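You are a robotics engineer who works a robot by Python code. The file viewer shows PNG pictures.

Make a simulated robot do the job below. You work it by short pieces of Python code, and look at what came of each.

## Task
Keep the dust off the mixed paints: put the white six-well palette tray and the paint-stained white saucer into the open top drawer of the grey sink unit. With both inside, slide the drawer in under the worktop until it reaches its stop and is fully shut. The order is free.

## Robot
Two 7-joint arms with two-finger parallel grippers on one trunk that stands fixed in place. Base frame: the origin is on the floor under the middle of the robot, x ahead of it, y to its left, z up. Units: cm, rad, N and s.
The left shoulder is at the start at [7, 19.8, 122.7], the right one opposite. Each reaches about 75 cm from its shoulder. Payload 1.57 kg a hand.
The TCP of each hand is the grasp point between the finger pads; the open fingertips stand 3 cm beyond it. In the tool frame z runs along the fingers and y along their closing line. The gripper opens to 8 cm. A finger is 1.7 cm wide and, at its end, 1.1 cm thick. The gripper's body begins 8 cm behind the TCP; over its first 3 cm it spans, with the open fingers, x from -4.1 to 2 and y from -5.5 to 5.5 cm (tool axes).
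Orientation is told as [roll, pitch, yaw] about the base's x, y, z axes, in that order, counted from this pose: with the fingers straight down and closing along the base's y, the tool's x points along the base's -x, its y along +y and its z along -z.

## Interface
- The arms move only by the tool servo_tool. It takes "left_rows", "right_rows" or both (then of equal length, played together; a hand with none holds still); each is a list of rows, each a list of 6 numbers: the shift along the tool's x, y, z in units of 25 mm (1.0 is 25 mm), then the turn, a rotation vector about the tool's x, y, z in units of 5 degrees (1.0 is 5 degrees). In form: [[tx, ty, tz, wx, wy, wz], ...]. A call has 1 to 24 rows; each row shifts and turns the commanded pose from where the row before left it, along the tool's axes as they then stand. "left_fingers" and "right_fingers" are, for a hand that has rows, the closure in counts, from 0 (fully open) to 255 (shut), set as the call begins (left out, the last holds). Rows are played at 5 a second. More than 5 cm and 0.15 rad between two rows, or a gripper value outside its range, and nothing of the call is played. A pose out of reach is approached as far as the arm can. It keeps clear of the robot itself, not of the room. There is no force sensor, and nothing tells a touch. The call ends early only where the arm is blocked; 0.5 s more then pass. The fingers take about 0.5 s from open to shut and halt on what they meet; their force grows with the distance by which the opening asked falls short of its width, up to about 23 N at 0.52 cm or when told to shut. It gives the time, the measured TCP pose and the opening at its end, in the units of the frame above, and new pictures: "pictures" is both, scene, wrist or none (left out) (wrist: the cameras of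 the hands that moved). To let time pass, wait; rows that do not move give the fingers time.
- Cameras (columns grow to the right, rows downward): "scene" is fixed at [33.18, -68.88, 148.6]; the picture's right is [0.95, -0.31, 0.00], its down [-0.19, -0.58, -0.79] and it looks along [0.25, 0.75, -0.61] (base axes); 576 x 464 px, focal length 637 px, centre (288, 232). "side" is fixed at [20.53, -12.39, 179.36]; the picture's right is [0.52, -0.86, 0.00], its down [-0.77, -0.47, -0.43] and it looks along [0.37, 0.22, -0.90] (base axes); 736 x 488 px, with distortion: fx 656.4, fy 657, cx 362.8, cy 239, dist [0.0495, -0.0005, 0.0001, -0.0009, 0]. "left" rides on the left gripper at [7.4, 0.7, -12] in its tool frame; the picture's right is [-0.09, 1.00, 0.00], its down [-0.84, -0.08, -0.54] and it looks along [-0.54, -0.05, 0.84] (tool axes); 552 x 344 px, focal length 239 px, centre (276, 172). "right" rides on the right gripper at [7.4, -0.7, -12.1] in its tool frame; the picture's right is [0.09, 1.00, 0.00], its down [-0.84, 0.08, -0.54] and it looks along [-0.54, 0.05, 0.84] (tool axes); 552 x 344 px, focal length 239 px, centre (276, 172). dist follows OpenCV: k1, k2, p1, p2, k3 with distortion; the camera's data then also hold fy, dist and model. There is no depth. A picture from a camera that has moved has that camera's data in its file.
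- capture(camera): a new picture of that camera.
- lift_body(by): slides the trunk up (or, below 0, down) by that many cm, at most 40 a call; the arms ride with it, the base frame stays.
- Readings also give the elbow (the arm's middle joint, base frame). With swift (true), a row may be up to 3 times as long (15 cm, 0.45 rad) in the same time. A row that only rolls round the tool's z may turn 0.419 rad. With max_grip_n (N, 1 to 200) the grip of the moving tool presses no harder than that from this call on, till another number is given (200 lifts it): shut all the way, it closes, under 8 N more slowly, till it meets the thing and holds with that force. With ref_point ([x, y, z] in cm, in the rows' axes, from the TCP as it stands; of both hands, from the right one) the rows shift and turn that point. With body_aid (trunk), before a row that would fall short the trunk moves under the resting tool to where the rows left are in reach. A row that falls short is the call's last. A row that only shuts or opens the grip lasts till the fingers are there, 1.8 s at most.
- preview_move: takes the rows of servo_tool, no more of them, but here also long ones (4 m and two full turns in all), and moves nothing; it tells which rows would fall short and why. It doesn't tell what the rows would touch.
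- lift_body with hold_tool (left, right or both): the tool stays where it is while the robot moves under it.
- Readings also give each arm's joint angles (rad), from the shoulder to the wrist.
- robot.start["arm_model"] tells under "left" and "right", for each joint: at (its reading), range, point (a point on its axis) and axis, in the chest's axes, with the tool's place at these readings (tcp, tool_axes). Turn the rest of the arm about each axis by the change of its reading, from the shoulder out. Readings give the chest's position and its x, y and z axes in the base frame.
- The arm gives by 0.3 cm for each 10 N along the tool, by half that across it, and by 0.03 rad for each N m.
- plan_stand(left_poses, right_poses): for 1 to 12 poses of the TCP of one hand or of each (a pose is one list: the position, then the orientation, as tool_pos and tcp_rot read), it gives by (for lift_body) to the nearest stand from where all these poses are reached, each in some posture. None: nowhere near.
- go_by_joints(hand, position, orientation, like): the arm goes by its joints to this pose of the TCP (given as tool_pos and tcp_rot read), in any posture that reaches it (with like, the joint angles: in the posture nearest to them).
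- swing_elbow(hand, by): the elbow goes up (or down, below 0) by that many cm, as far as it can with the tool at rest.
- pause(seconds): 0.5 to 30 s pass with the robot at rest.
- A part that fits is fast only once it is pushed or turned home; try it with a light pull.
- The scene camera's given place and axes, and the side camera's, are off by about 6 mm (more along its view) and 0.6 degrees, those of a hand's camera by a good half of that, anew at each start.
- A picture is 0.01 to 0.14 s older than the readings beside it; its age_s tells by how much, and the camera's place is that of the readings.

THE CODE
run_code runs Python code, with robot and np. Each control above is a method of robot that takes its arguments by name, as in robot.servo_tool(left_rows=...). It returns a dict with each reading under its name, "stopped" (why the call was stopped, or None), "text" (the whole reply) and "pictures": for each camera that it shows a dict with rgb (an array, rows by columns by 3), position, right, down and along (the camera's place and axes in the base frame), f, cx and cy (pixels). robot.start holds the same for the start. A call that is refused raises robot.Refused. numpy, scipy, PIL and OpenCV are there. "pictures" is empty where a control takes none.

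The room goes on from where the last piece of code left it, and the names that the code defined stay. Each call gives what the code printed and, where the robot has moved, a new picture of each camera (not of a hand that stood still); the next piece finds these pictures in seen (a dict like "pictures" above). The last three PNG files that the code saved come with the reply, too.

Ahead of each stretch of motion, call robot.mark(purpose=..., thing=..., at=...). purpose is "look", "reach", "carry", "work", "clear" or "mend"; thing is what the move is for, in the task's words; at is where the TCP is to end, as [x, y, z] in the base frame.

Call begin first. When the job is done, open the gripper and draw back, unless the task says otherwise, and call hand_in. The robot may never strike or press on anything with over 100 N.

Request:
begin()

```text
The code runs in /workdir/runs/start0.
t: 0.0
left_tool_pos: [39.36, 36.84, 103.24]
left_tcp_rot: [0.002, 0.001, 0.0]
left_gripper_width: 8.01
left_joint angles: [0.243, 1.14, 0.007, 2.091, 1.316, -1.998, 0.517]
left_elbow: [12.07, 42.57, 113.15]
right_tool_pos: [47.39, -35.99, 105.36]
right_tcp_rot: [-0.002, 0.001, -0.001]
right_gripper_width: 7.99
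right_joint angles: [1.154, 1.15, -0.935, 1.719, 1.438, -1.84, 0.497]
right_elbow: [18.77, -41.85, 118.9]
trunk travel left (down, up): [-80.0, 14.0]
chest position: [0.33, -0.09, 122.57]
chest axes: [[1.0, -0.0002, -0.0023], [0.0002, 1.0, -0.0001], [0.0023, 0.0001, 1.0]]
at 0 s; pictures: scene, right, left, side
```

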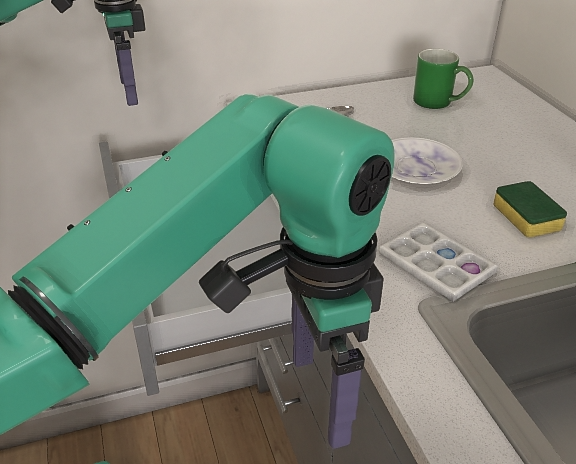

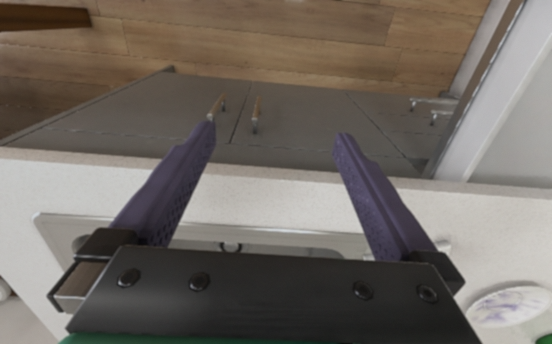

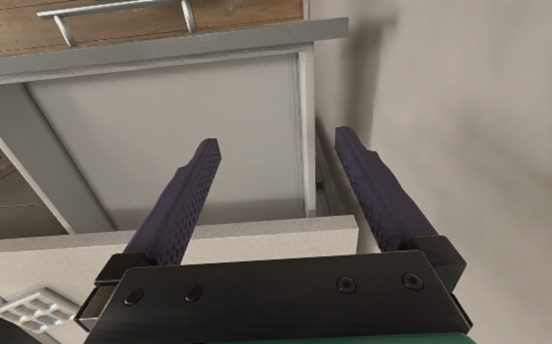

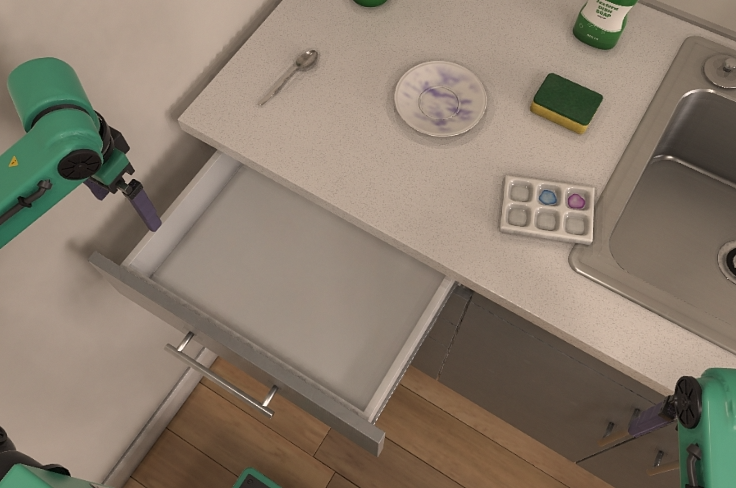

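```python
import numpy as np, cv2, json
from PIL import Image
S=robot.start
print(S.keys())
for k,p in S['pictures'].items():
    print(k,{a:(b if a!='rgb' else b.shape) for a,b in p.items()})
print(S['arm_model'])
print(S['text'])
def save(name,rgb,box=None,s=3):
    im=Image.fromarray(np.asarray(rgb).astype(np.uint8))
    if box: im=im.crop(box)
    im=im.resize((int(im.width*s),int(im.height*s)),Image.LANCZOS); im.save(name)
P0=S['pictures']
save('a.png',P0['side']['rgb'],None,2)
save('b.png',P0['scene']['rgb'],None,2.5)
save('c.png',P0['left']['rgb'],None,2.5)
```

```text
dict_keys(['stopped', 'text', 't', 'left_tool_pos', 'left_tcp_rot', 'left_gripper_width', 'left_joint angles', 'left_elbow', 'right_tool_pos', 'right_tcp_rot', 'right_gripper_width', 'right_joint angles', 'right_elbow', 'trunk travel left (down, up)', 'chest position', 'chest axes', 'pictures', 'arm_model'])
scene {'position': array([ 33.18, -68.88, 148.6 ]), 'right': array([ 0.9499, -0.3126,  0.    ]), 'down': array([-0.1903, -0.5783, -0.7933]), 'along': array([ 0.248 ,  0.7536, -0.6088]), 'f': 637.4, 'cx': 288.0, 'cy': 232.0, 'age_s': 0.091, 'rgb': (464, 576, 3)}
right {'position': array([ 39.98, -36.76, 117.31]), 'right': array([-0.0922,  0.9957,  0.0011]), 'down': array([0.8375, 0.077 , 0.5411]), 'along': array([ 0.5386,  0.0508, -0.841 ]), 'f': 238.8, 'cx': 276.0, 'cy': 172.0, 'age_s': 0.083, 'rgb': (344, 552, 3)}
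left {'position': array([ 32.21,  37.68, 115.35]), 'right': array([0.0931, 0.9956, 0.0013]), 'down': array([ 0.8371, -0.0789,  0.5413]), 'along': array([ 0.5391, -0.0493, -0.8409]), 'f': 238.8, 'cx': 276.0, 'cy': 172.0, 'age_s': 0.086, 'rgb': (344, 552, 3)}
side {'position': array([ 20.53, -12.39, 179.36]), 'right': array([ 0.5185, -0.8551,  0.    ]), 'down': array([-0.7719, -0.4681, -0.4301]), 'along': array([ 0.3678,  0.223 , -0.9028]), 'f': 656.4, 'cx': 362.8, 'cy': 239.0, 'fy': 657.0, 'dist': array([ 0.0495, -0.0005,  0.0001, -0.0009,  0.    ]), 'model': 'radial', 'age_s': 0.11, 'rgb': (488, 736, 3)}
{'left': {'at': [0.2419, 1.1404, 0.00768, 2.09108, 1.31563, -1.99788, 0.51574], 'range': [[-1.15192, 2.96706], [-0.40143, 2.56563], [-2.56563, 2.56563], [0.03491, 2.51327], [-2.86234, 2.86234], [-2.00713, 2.00713], [-3.00197, 3.00197]], 'point': [[6.72, 13.34, 0.05], [6.72, 19.83, 0.05], [7.48, 26.64, -2.99], [11.93, 42.54, -9.38], [20.73, 40.64, -6.2], [38.89, 36.93, 1.89], [38.9, 36.93, -3.61]], 'axis': [[0.0, -1.0, -0.0001], [0.9703, 0.0, 0.2417], [-0.1008, -0.9088, 0.4048], [0.2271, -0.4171, -0.88], [-0.7904, 0.449, -0.4168], [-0.4932, -0.8699, -0.0018], [-0.0034, -0.0001, 1.0]], 'slides': [False, False, False, False, False, False, False], 'tcp': [38.96, 36.93, -19.11], 'tool_axes': [[-1.0, 0.0, -0.0034], [0.0, 1.0, 0.0001], [0.0034, 0.0001, -1.0]]}, 'right': {'at': [1.15331, 1.15087, -0.93619, 1.7188, 1.43885, -1.83888, 0.49724], 'range': [[-1.15192, 2.96706], [-0.40143, 2.56563], [-2.56563, 2.56563], [0.03491, 2.51327], [-2.86234, 2.86234], [-2.00713, 2.00713], [-3.00197, 3.00197]], 'point': [[6.72, -13.36, 0.04], [6.72, -19.84, 0.04], [9.52, -26.69, -1.19], [18.58, -41.75, -3.38], [27.7, -39.93, -1.29], [46.87, -36.07, 3.9], [46.88, -36.07, -1.6]], 'axis': [[0.0,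 -1.0, -0.0001], [-0.4033, 0.0001, -0.915], [0.373, -0.9131, -0.1645], [-0.1706, -0.2417, 0.9552], [0.847, 0.4593, 0.2675], [0.4766, -0.8791, 0.0003], [0.0025, 0.001, -1.0]], 'slides': [False, False, False, False, False, False, False], 'tcp': [46.92, -36.05, -17.1], 'tool_axes': [[-1.0, 0.0005, -0.0025], [0.0005, 1.0, 0.001], [0.0025, 0.001, -1.0]]}}
t: 0.0
left_tool_pos: [39.36, 36.84, 103.24]
left_tcp_rot: [0.002, 0.001, 0.0]
left_gripper_width: 8.01
left_joint angles: [0.243, 1.14, 0.007, 2.091, 1.316, -1.998, 0.517]
left_elbow: [12.07, 42.57, 113.15]
right_tool_pos: [47.39, -35.99, 105.36]
right_tcp_rot: [-0.002, 0.001, -0.001]
right_gripper_width: 7.99
right_joint angles: [1.154, 1.15, -0.935, 1.719, 1.438, -1.84, 0.497]
right_elbow: [18.77, -41.85, 118.9]
trunk travel left (down, up): [-80.0, 14.0]
chest position: [0.33, -0.09, 122.57]
chest axes: [[1.0, -0.0002, -0.0023], [0.0002, 1.0, -0.0001], [0.0023, 0.0001, 1.0]]
at 0 s; pictures: a.png, b.png, c.png
```

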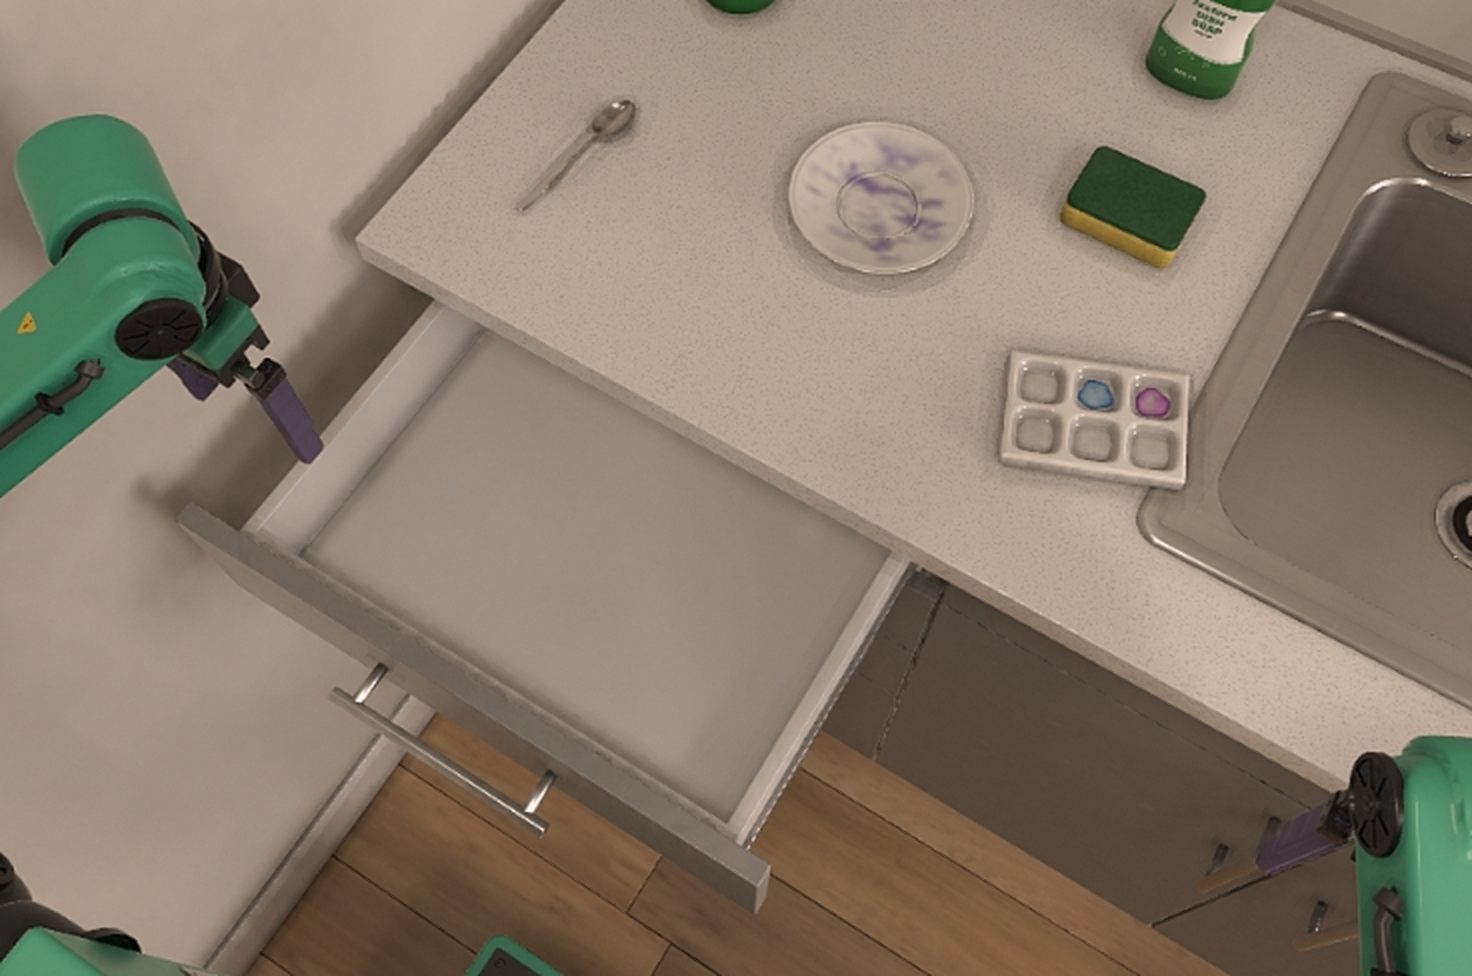

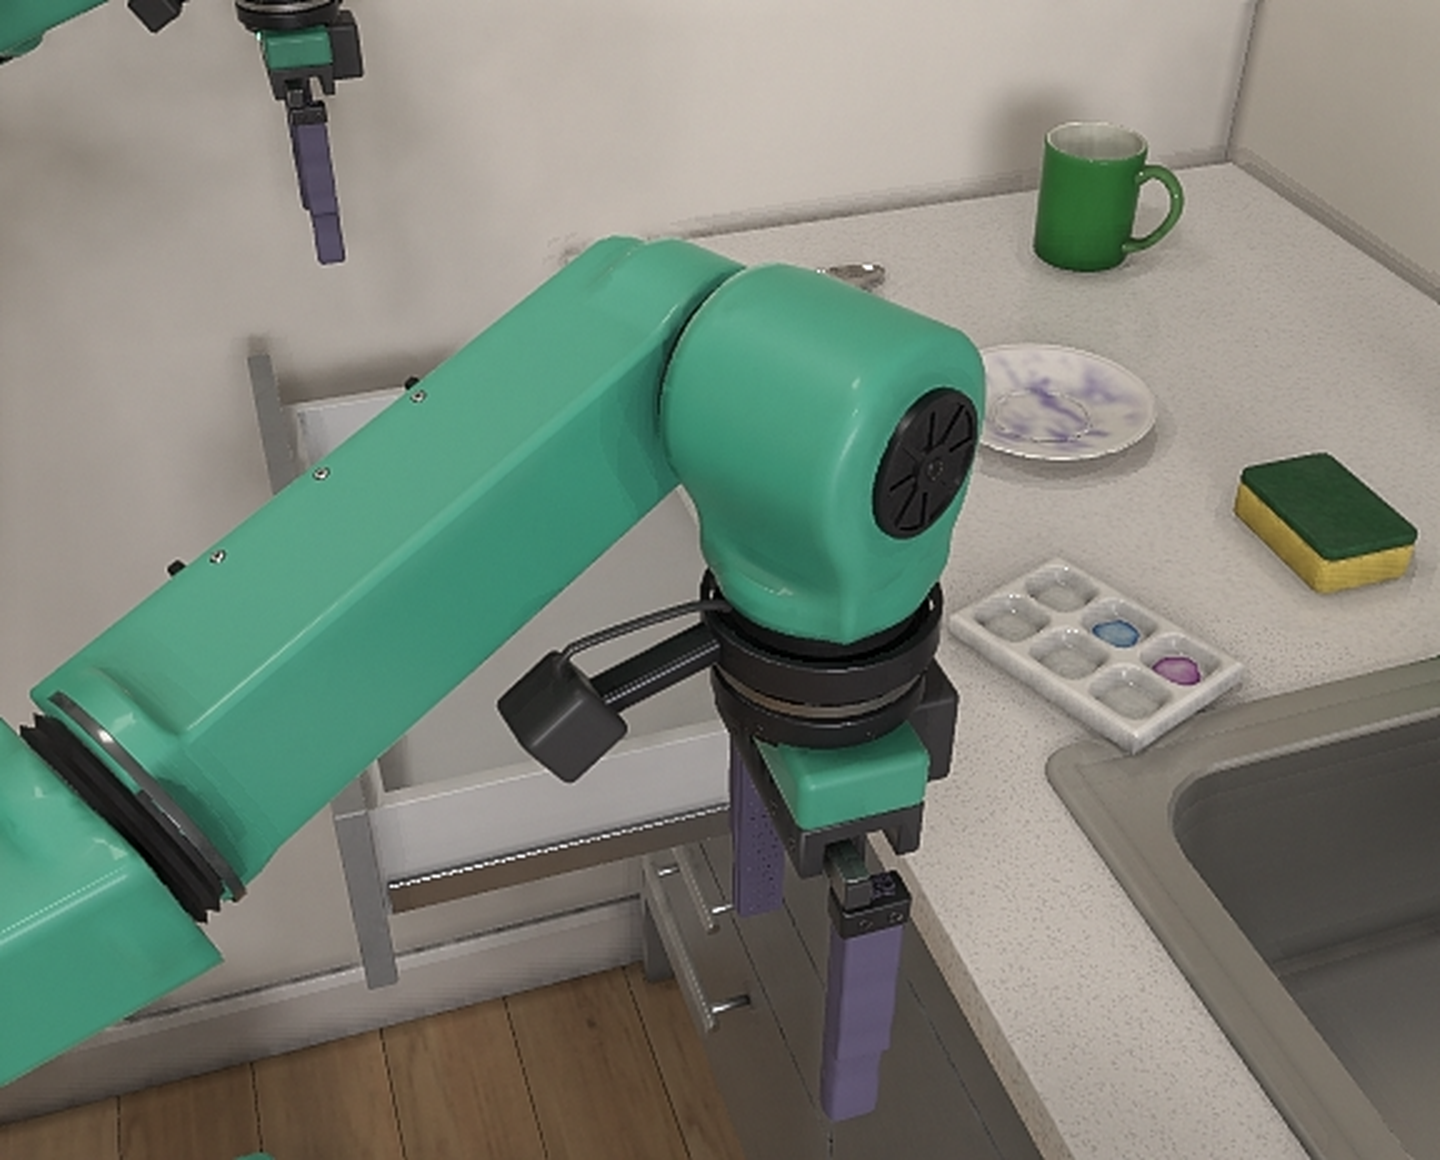

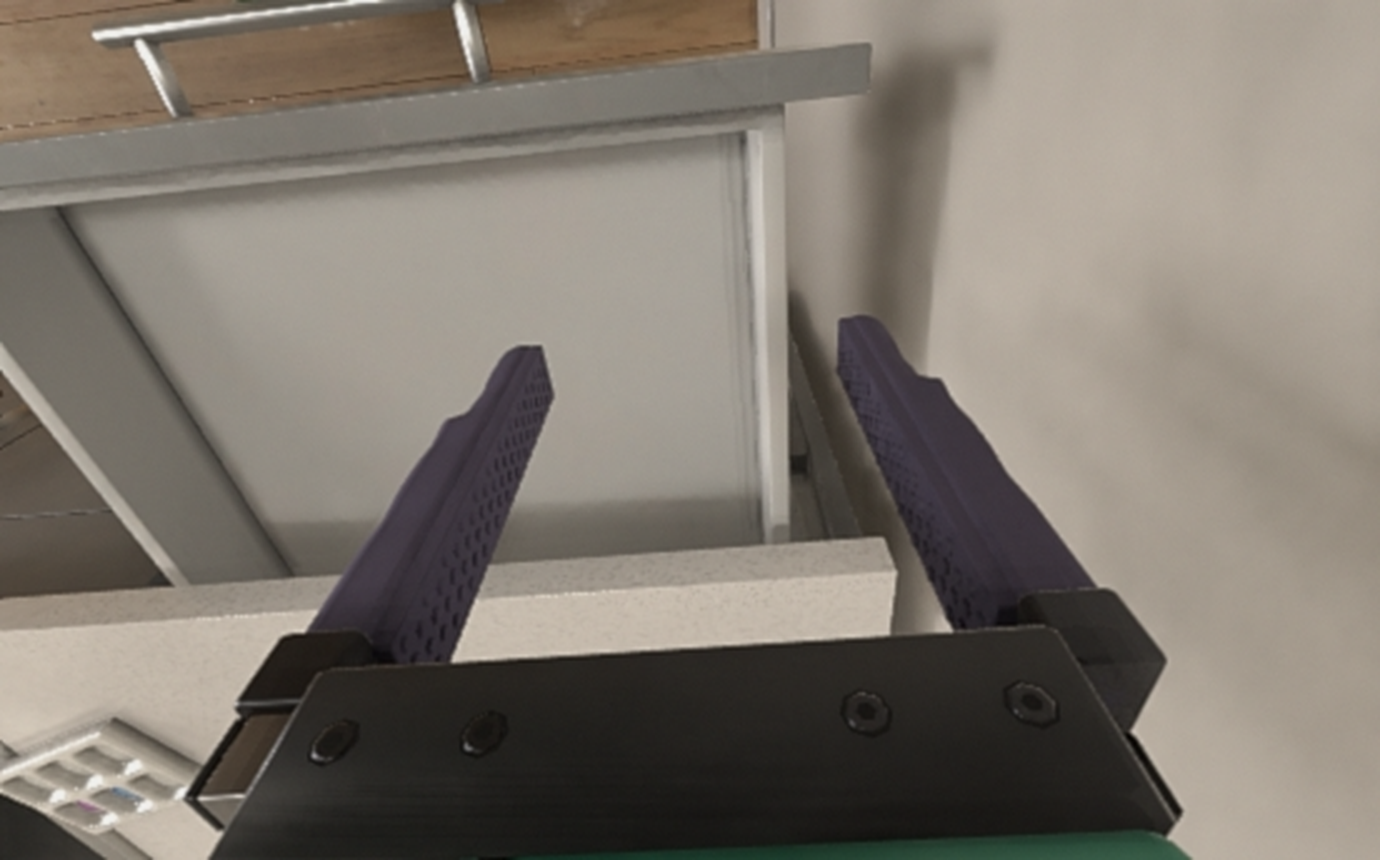

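```python
def ray(p,u,v):
    fy=p.get('fy',p['f'])
    if 'dist' in p:
        K=np.array([[p['f'],0,p['cx']],[0,fy,p['cy']],[0,0,1]])
        x,y=cv2.undistortPoints(np.array([[[u,v]]],float),K,np.array(p['dist'],float))[0,0]
    else: x,y=(u-p['cx'])/p['f'],(v-p['cy'])/fy
    d=np.array(p['right'])*x+np.array(p['down'])*y+np.array(p['along'])
    return np.array(p['position'],float),d/np.linalg.norm(d)
def onz(p,u,v,z):
    o,d=ray(p,u,v); return o+d*(z-o[2])/d[2]
def onx(p,u,v,x):
    o,d=ray(p,u,v); return o+d*(x-o[0])/d[0]
def tri(*obs):
    A=np.zeros((3,3));b=np.zeros(3);rs=[]
    for p,u,v in obs:
        o,d=ray(p,u,v);M=np.eye(3)-np.outer(d,d);A+=M;b+=M@o;rs.append((o,M))
    X=np.linalg.solve(A,b)
    return X.round(2),[round(float(np.linalg.norm(M@(X-o))),2) for o,M in rs]
def proj(p,X):
    X=np.atleast_2d(np.array(X,float))-p['position']
    x=X@p['right']/(X@p['along']);y=X@p['down']/(X@p['along'])
    if 'dist' in p:
        k1,k2,p1,p2,k3=p['dist'];r2=x*x+y*y;f=1+k1*r2+k2*r2**2+k3*r2**3
        x,y=x*f+2*p1*x*y+p2*(r2+2*x*x),y*f+p1*(r2+2*y*y)+2*p2*x*y
    return np.c_[x*p['f']+p['cx'],y*p.get('fy',p['f'])+p['cy']]
def zoom(name,p,box,s=8,pts=None,step=10):
    from PIL import ImageDraw
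    im=Image.fromarray(np.asarray(p['rgb']).astype(np.uint8)).crop(box)
    im=im.resize((im.width*s,im.height*s),Image.BICUBIC)
    d=ImageDraw.Draw(im)
    for u in range((box[0]//step+1)*step,box[2],step):
        X=(u-box[0]+.5)*s; d.line([X,0,X,8],fill='red'); d.text((X-8,9),str(u),fill='red')
    for v in range((box[1]//step+1)*step,box[3],step):
        Y=(v-box[1]+.5)*s; d.line([0,Y,8,Y],fill='red'); d.text((10,Y-5),str(v),fill='red')
    if pts is not None:
        for u,v in pts:
            X=(u-box[0]+.5)*s;Y=(v-box[1]+.5)*s
            d.ellipse([X-2,Y-2,X+2,Y+2],fill='red')
    im.save(name)
zoom('a.png',P0['side'],(485,160,615,260),10)
zoom('b.png',P0['scene'],(370,210,510,315),10)
zoom('c.png',P0['side'],(380,50,500,155),10)
```

```text
at 0 s; pictures: a.png, b.png, c.png
```

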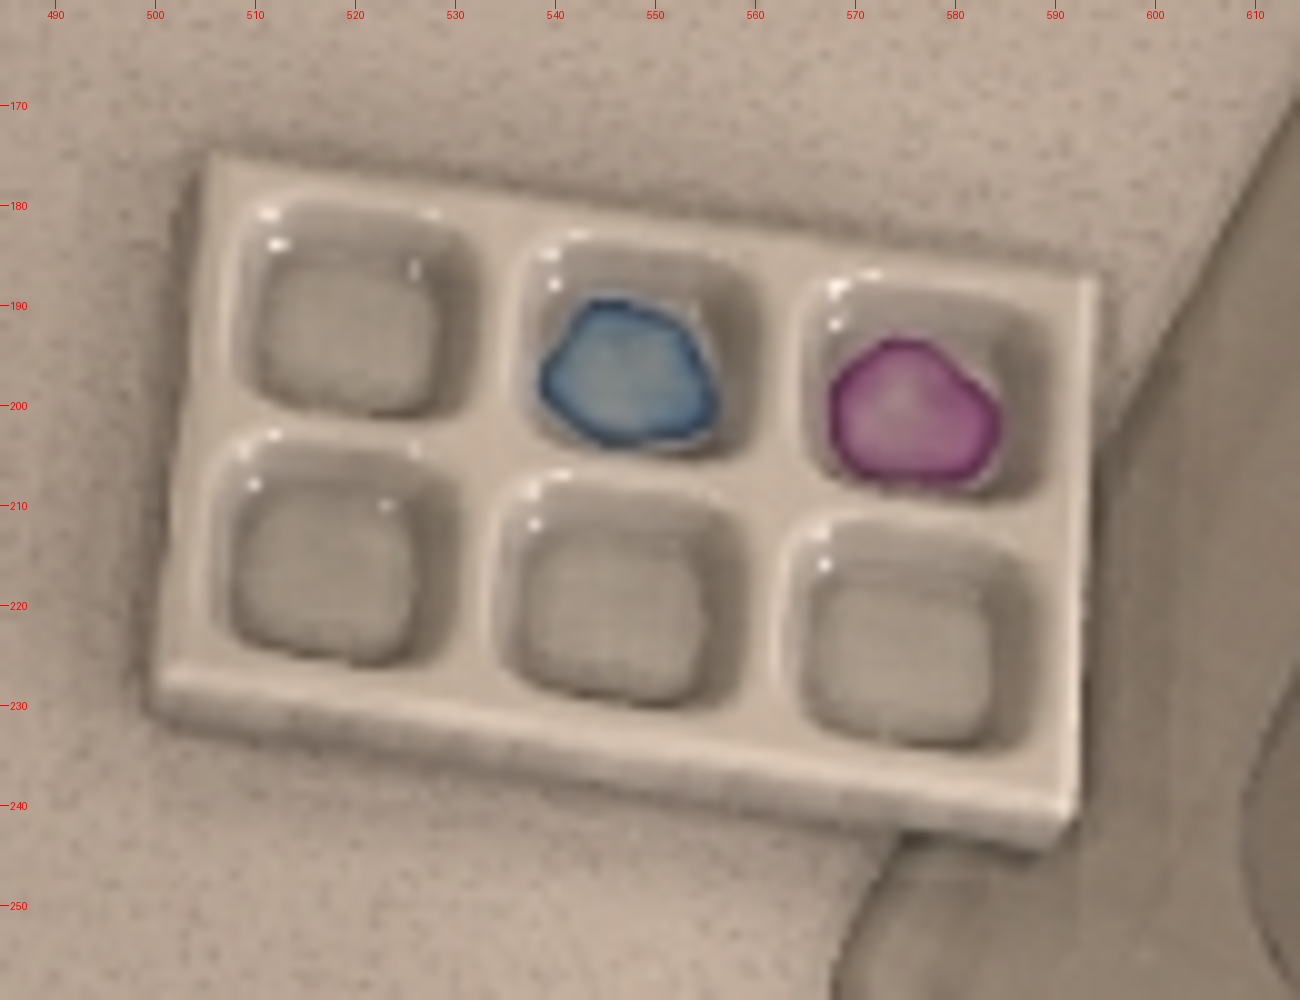

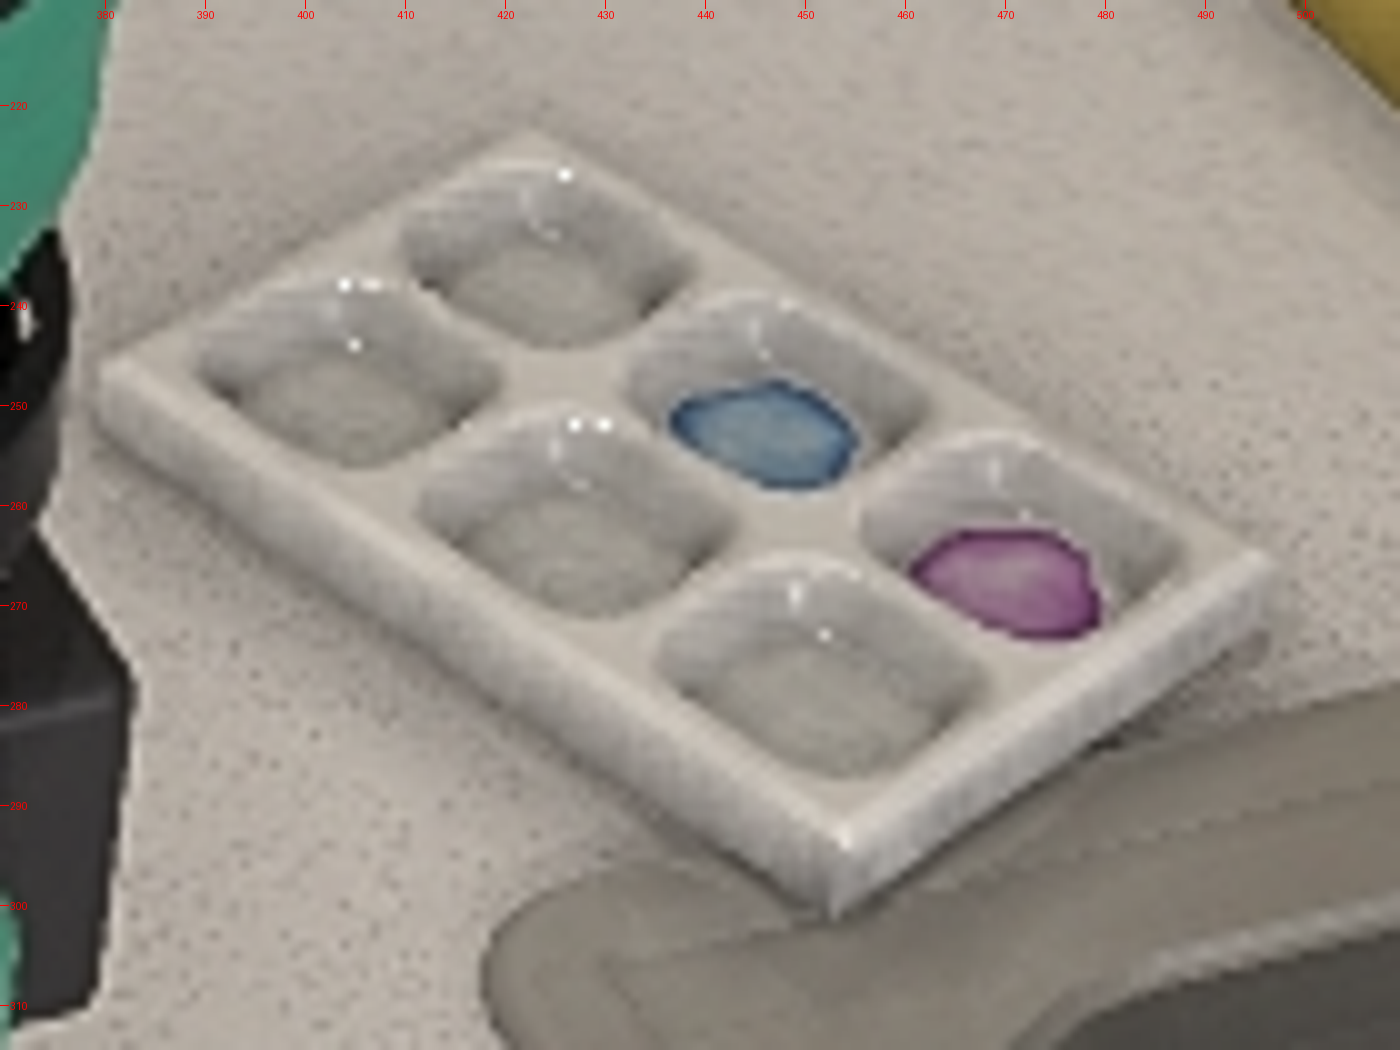

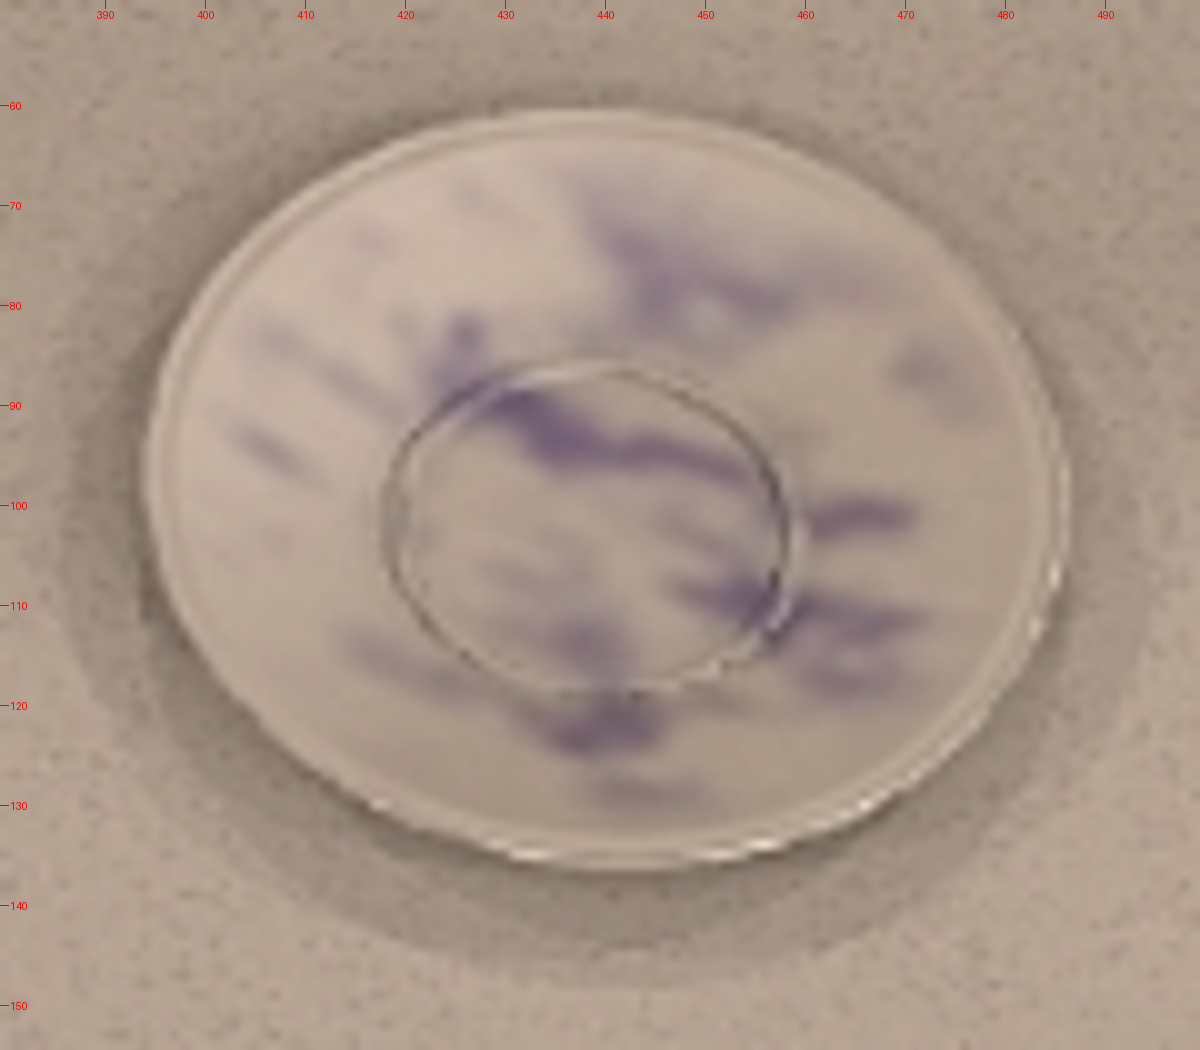

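```python
zoom('a.png',P0['scene'],(380,125,480,205),12)
zoom('b.png',P0['scene'],(80,120,330,430),4)
zoom('c.png',P0['right'],(380,180,552,344),7)
```

```text
at 0 s; pictures: a.png, b.png, c.png
```

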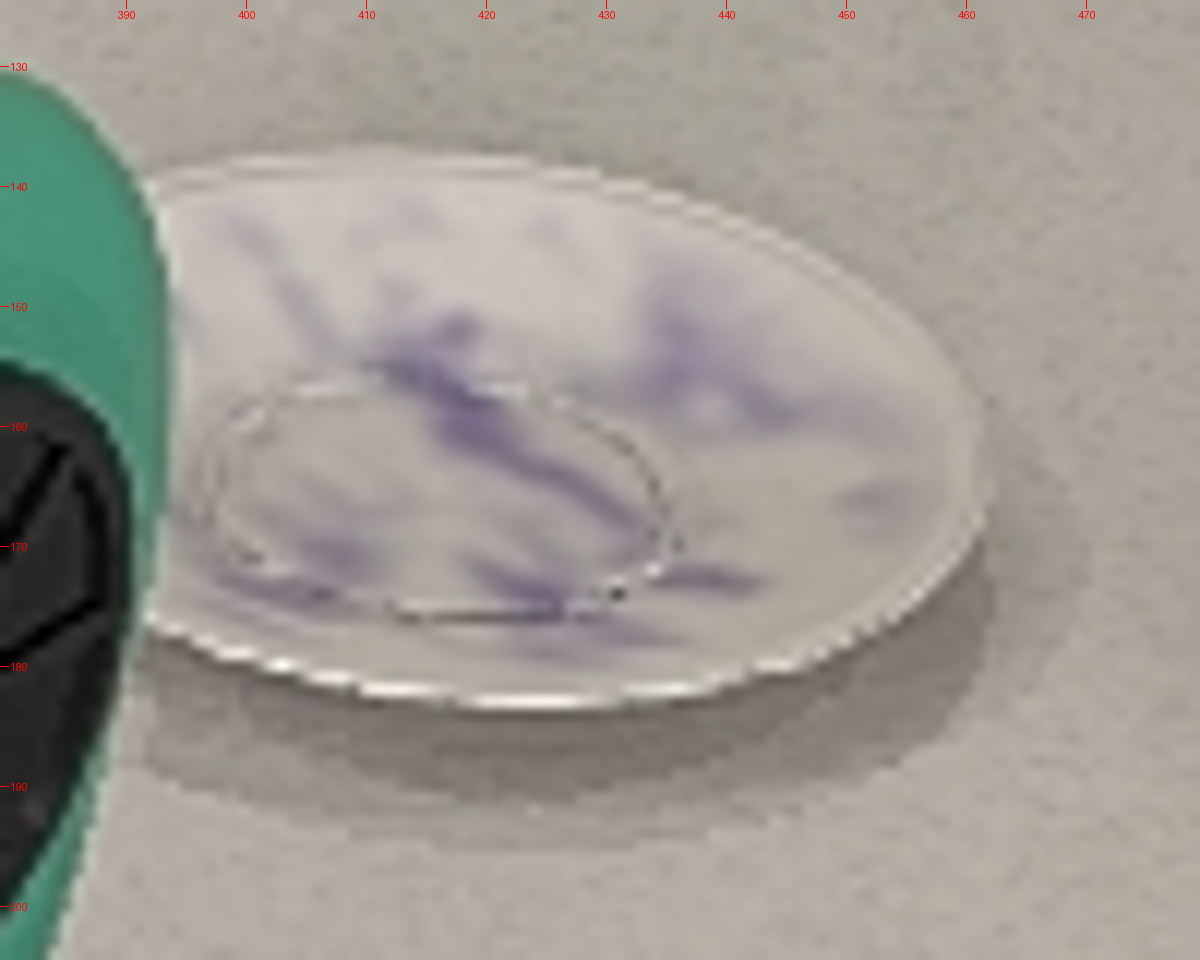

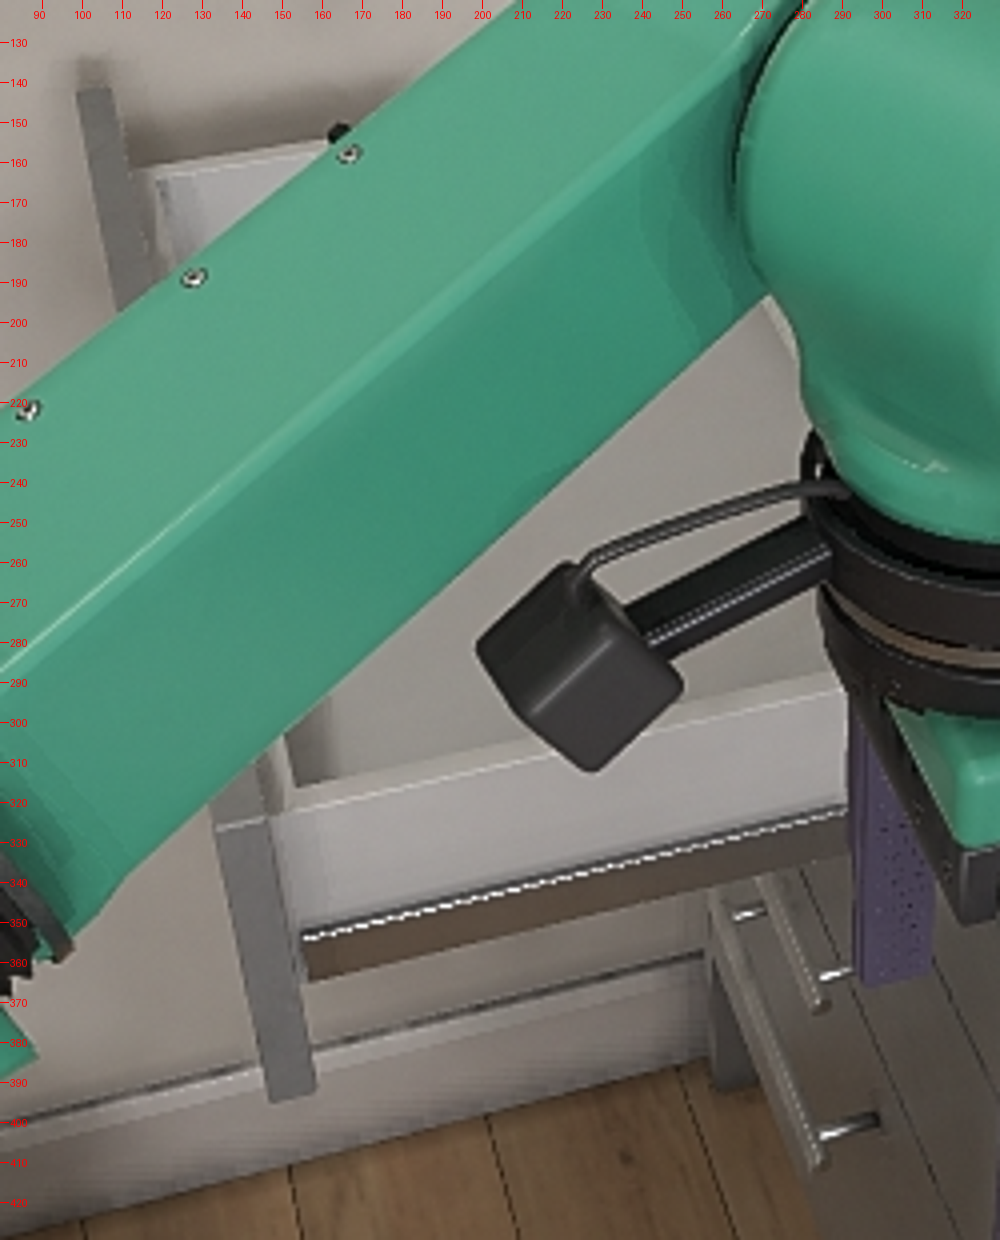

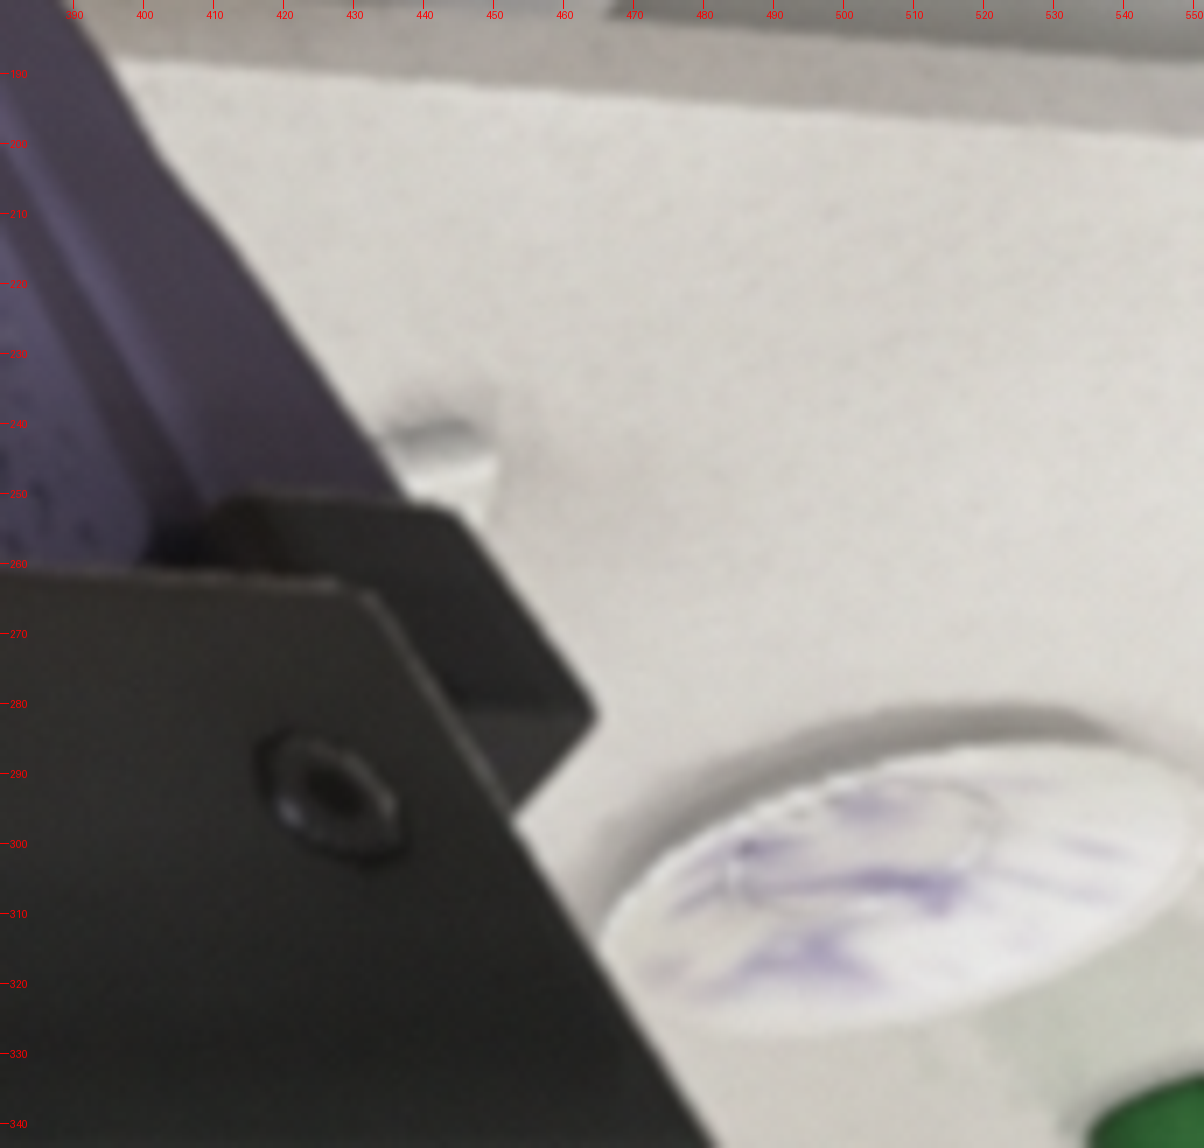

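```python
sd,sc,L0,R0=P0['side'],P0['scene'],P0['left'],P0['right']
print('palette top corners')
pc=[]
for a,b in [((505.3,174.8),(422.5,222.3)),((594.3,187),(497,266)),((592,240),(453.7,294)),((500.7,227.3),(379.7,246.5))]:
    r=tri((sd,*a),(sc,*b));print(r);pc.append(r[0])
pc=np.array(pc);print([np.linalg.norm(pc[i]-pc[(i+1)%4]).round(2) for i in range(4)])
print('bottom near', tri((sd,589,244.5),(sc,452.7,301)))
print('bottom near left', tri((sd,499.8,231.5),(sc,379.3,251.8)))
print('blue',tri((sd,547.3,196.8),(sc,446,253)),'pink',tri((sd,575.5,201.2),(sc,470.5,267.5)))
print('saucer ring',tri((sd,438.5,102),(sc,416,166)))
print('saucer feat',tri((sd,465.5,101),(sc,438.5,172.7)),tri((sd,426,83),(sc,417.5,151.8)),tri((sd,472,86.5),(sc,452.5,166)))
print('drawer front top right end', tri((sd,377.5,441.5),(sc,133.5,326)),tri((sd,384.5,433),(sc,146,323.5)))
print('drawer front top left end', tri((sd,88.5,260),(sc,98.7,142),(L0,348,17)),tri((sd,95,251),(sc,106.8,141.3),(L0,347.5,37)))
print('drawer front bottom right', tri((sd,377.5,456),(sc,147,395)))
print('worktop corner top',tri((sd,178,119),(L0,358,228.5)),'bot',tri((sd,181,128.5),(L0,353.5,215)))
print('handle end',tri((sd,272,415),(L0,37,15)))
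print('handle post L',tri((sd,191,333.5),(L0,192.5,32)),'R',tri((sd,275,387),(L0,72,46)))
print('floor corner',tri((sd,151,277),(L0,296,53)))
zoom('a.png',sd,(70,220,230,380),8)
zoom('b.png',sd,(240,340,420,470),7)
zoom('c.png',L0,(0,0,380,260),4,step=20)
```

```text
palette top corners
(array([75.59, -4.03, 93.23]), [0.43, 0.43])
(array([ 80.2 , -16.28,  93.6 ]), [0.48, 0.48])
(array([ 71.83, -19.42,  93.73]), [0.45, 0.45])
(array([67.17, -7.39, 93.35]), [0.41, 0.41])
[np.float64(13.09), np.float64(8.94), np.float64(12.91), np.float64(9.07)]
bottom near (array([ 71.8 , -19.45,  92.48]), [0.35, 0.35])
bottom near left (array([67.05, -7.53, 92.49]), [0.32, 0.32])
blue (array([ 75.58, -11.03,  92.89]), [0.43, 0.43]) pink (array([ 77.04, -14.91,  93.  ]), [0.39, 0.39])
saucer ring (array([82.58, 11.25, 92.64]), [0.53, 0.53])
saucer feat (array([84.65,  7.5 , 93.15]), [0.51, 0.51]) (array([84.55, 14.68, 93.1 ]), [0.51, 0.51]) (array([87.28,  7.8 , 93.75]), [0.5, 0.5])
drawer front top right end (array([32.68, -7.16, 88.5 ]), [0.37, 0.37]) (array([34.19, -7.39, 88.65]), [0.26, 0.26])
drawer front top left end (array([32.82, 44.21, 87.96]), [0.74, 0.53, 0.4]) (array([34.43, 44.36, 87.82]), [0.72, 0.64, 0.35])
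drawer front bottom right (array([32.66, -7.46, 74.88]), [0.47, 0.47])
worktop corner top (array([60.28, 47.59, 89.22]), [0.15, 0.15]) bot (array([60.19, 47.73, 86.41]), [0.07, 0.07])
handle end (array([29.26,  8.63, 80.35]), [0.1, 0.1])
handle post L (array([32.94, 26.81, 79.62]), [0.24, 0.24]) R (array([32.89, 10.69, 79.92]), [0.12, 0.12])
floor corner (array([37.47, 40.23, 75.66]), [0.62, 0.62])
at 0 s; pictures: a.png, b.png, c.png
```

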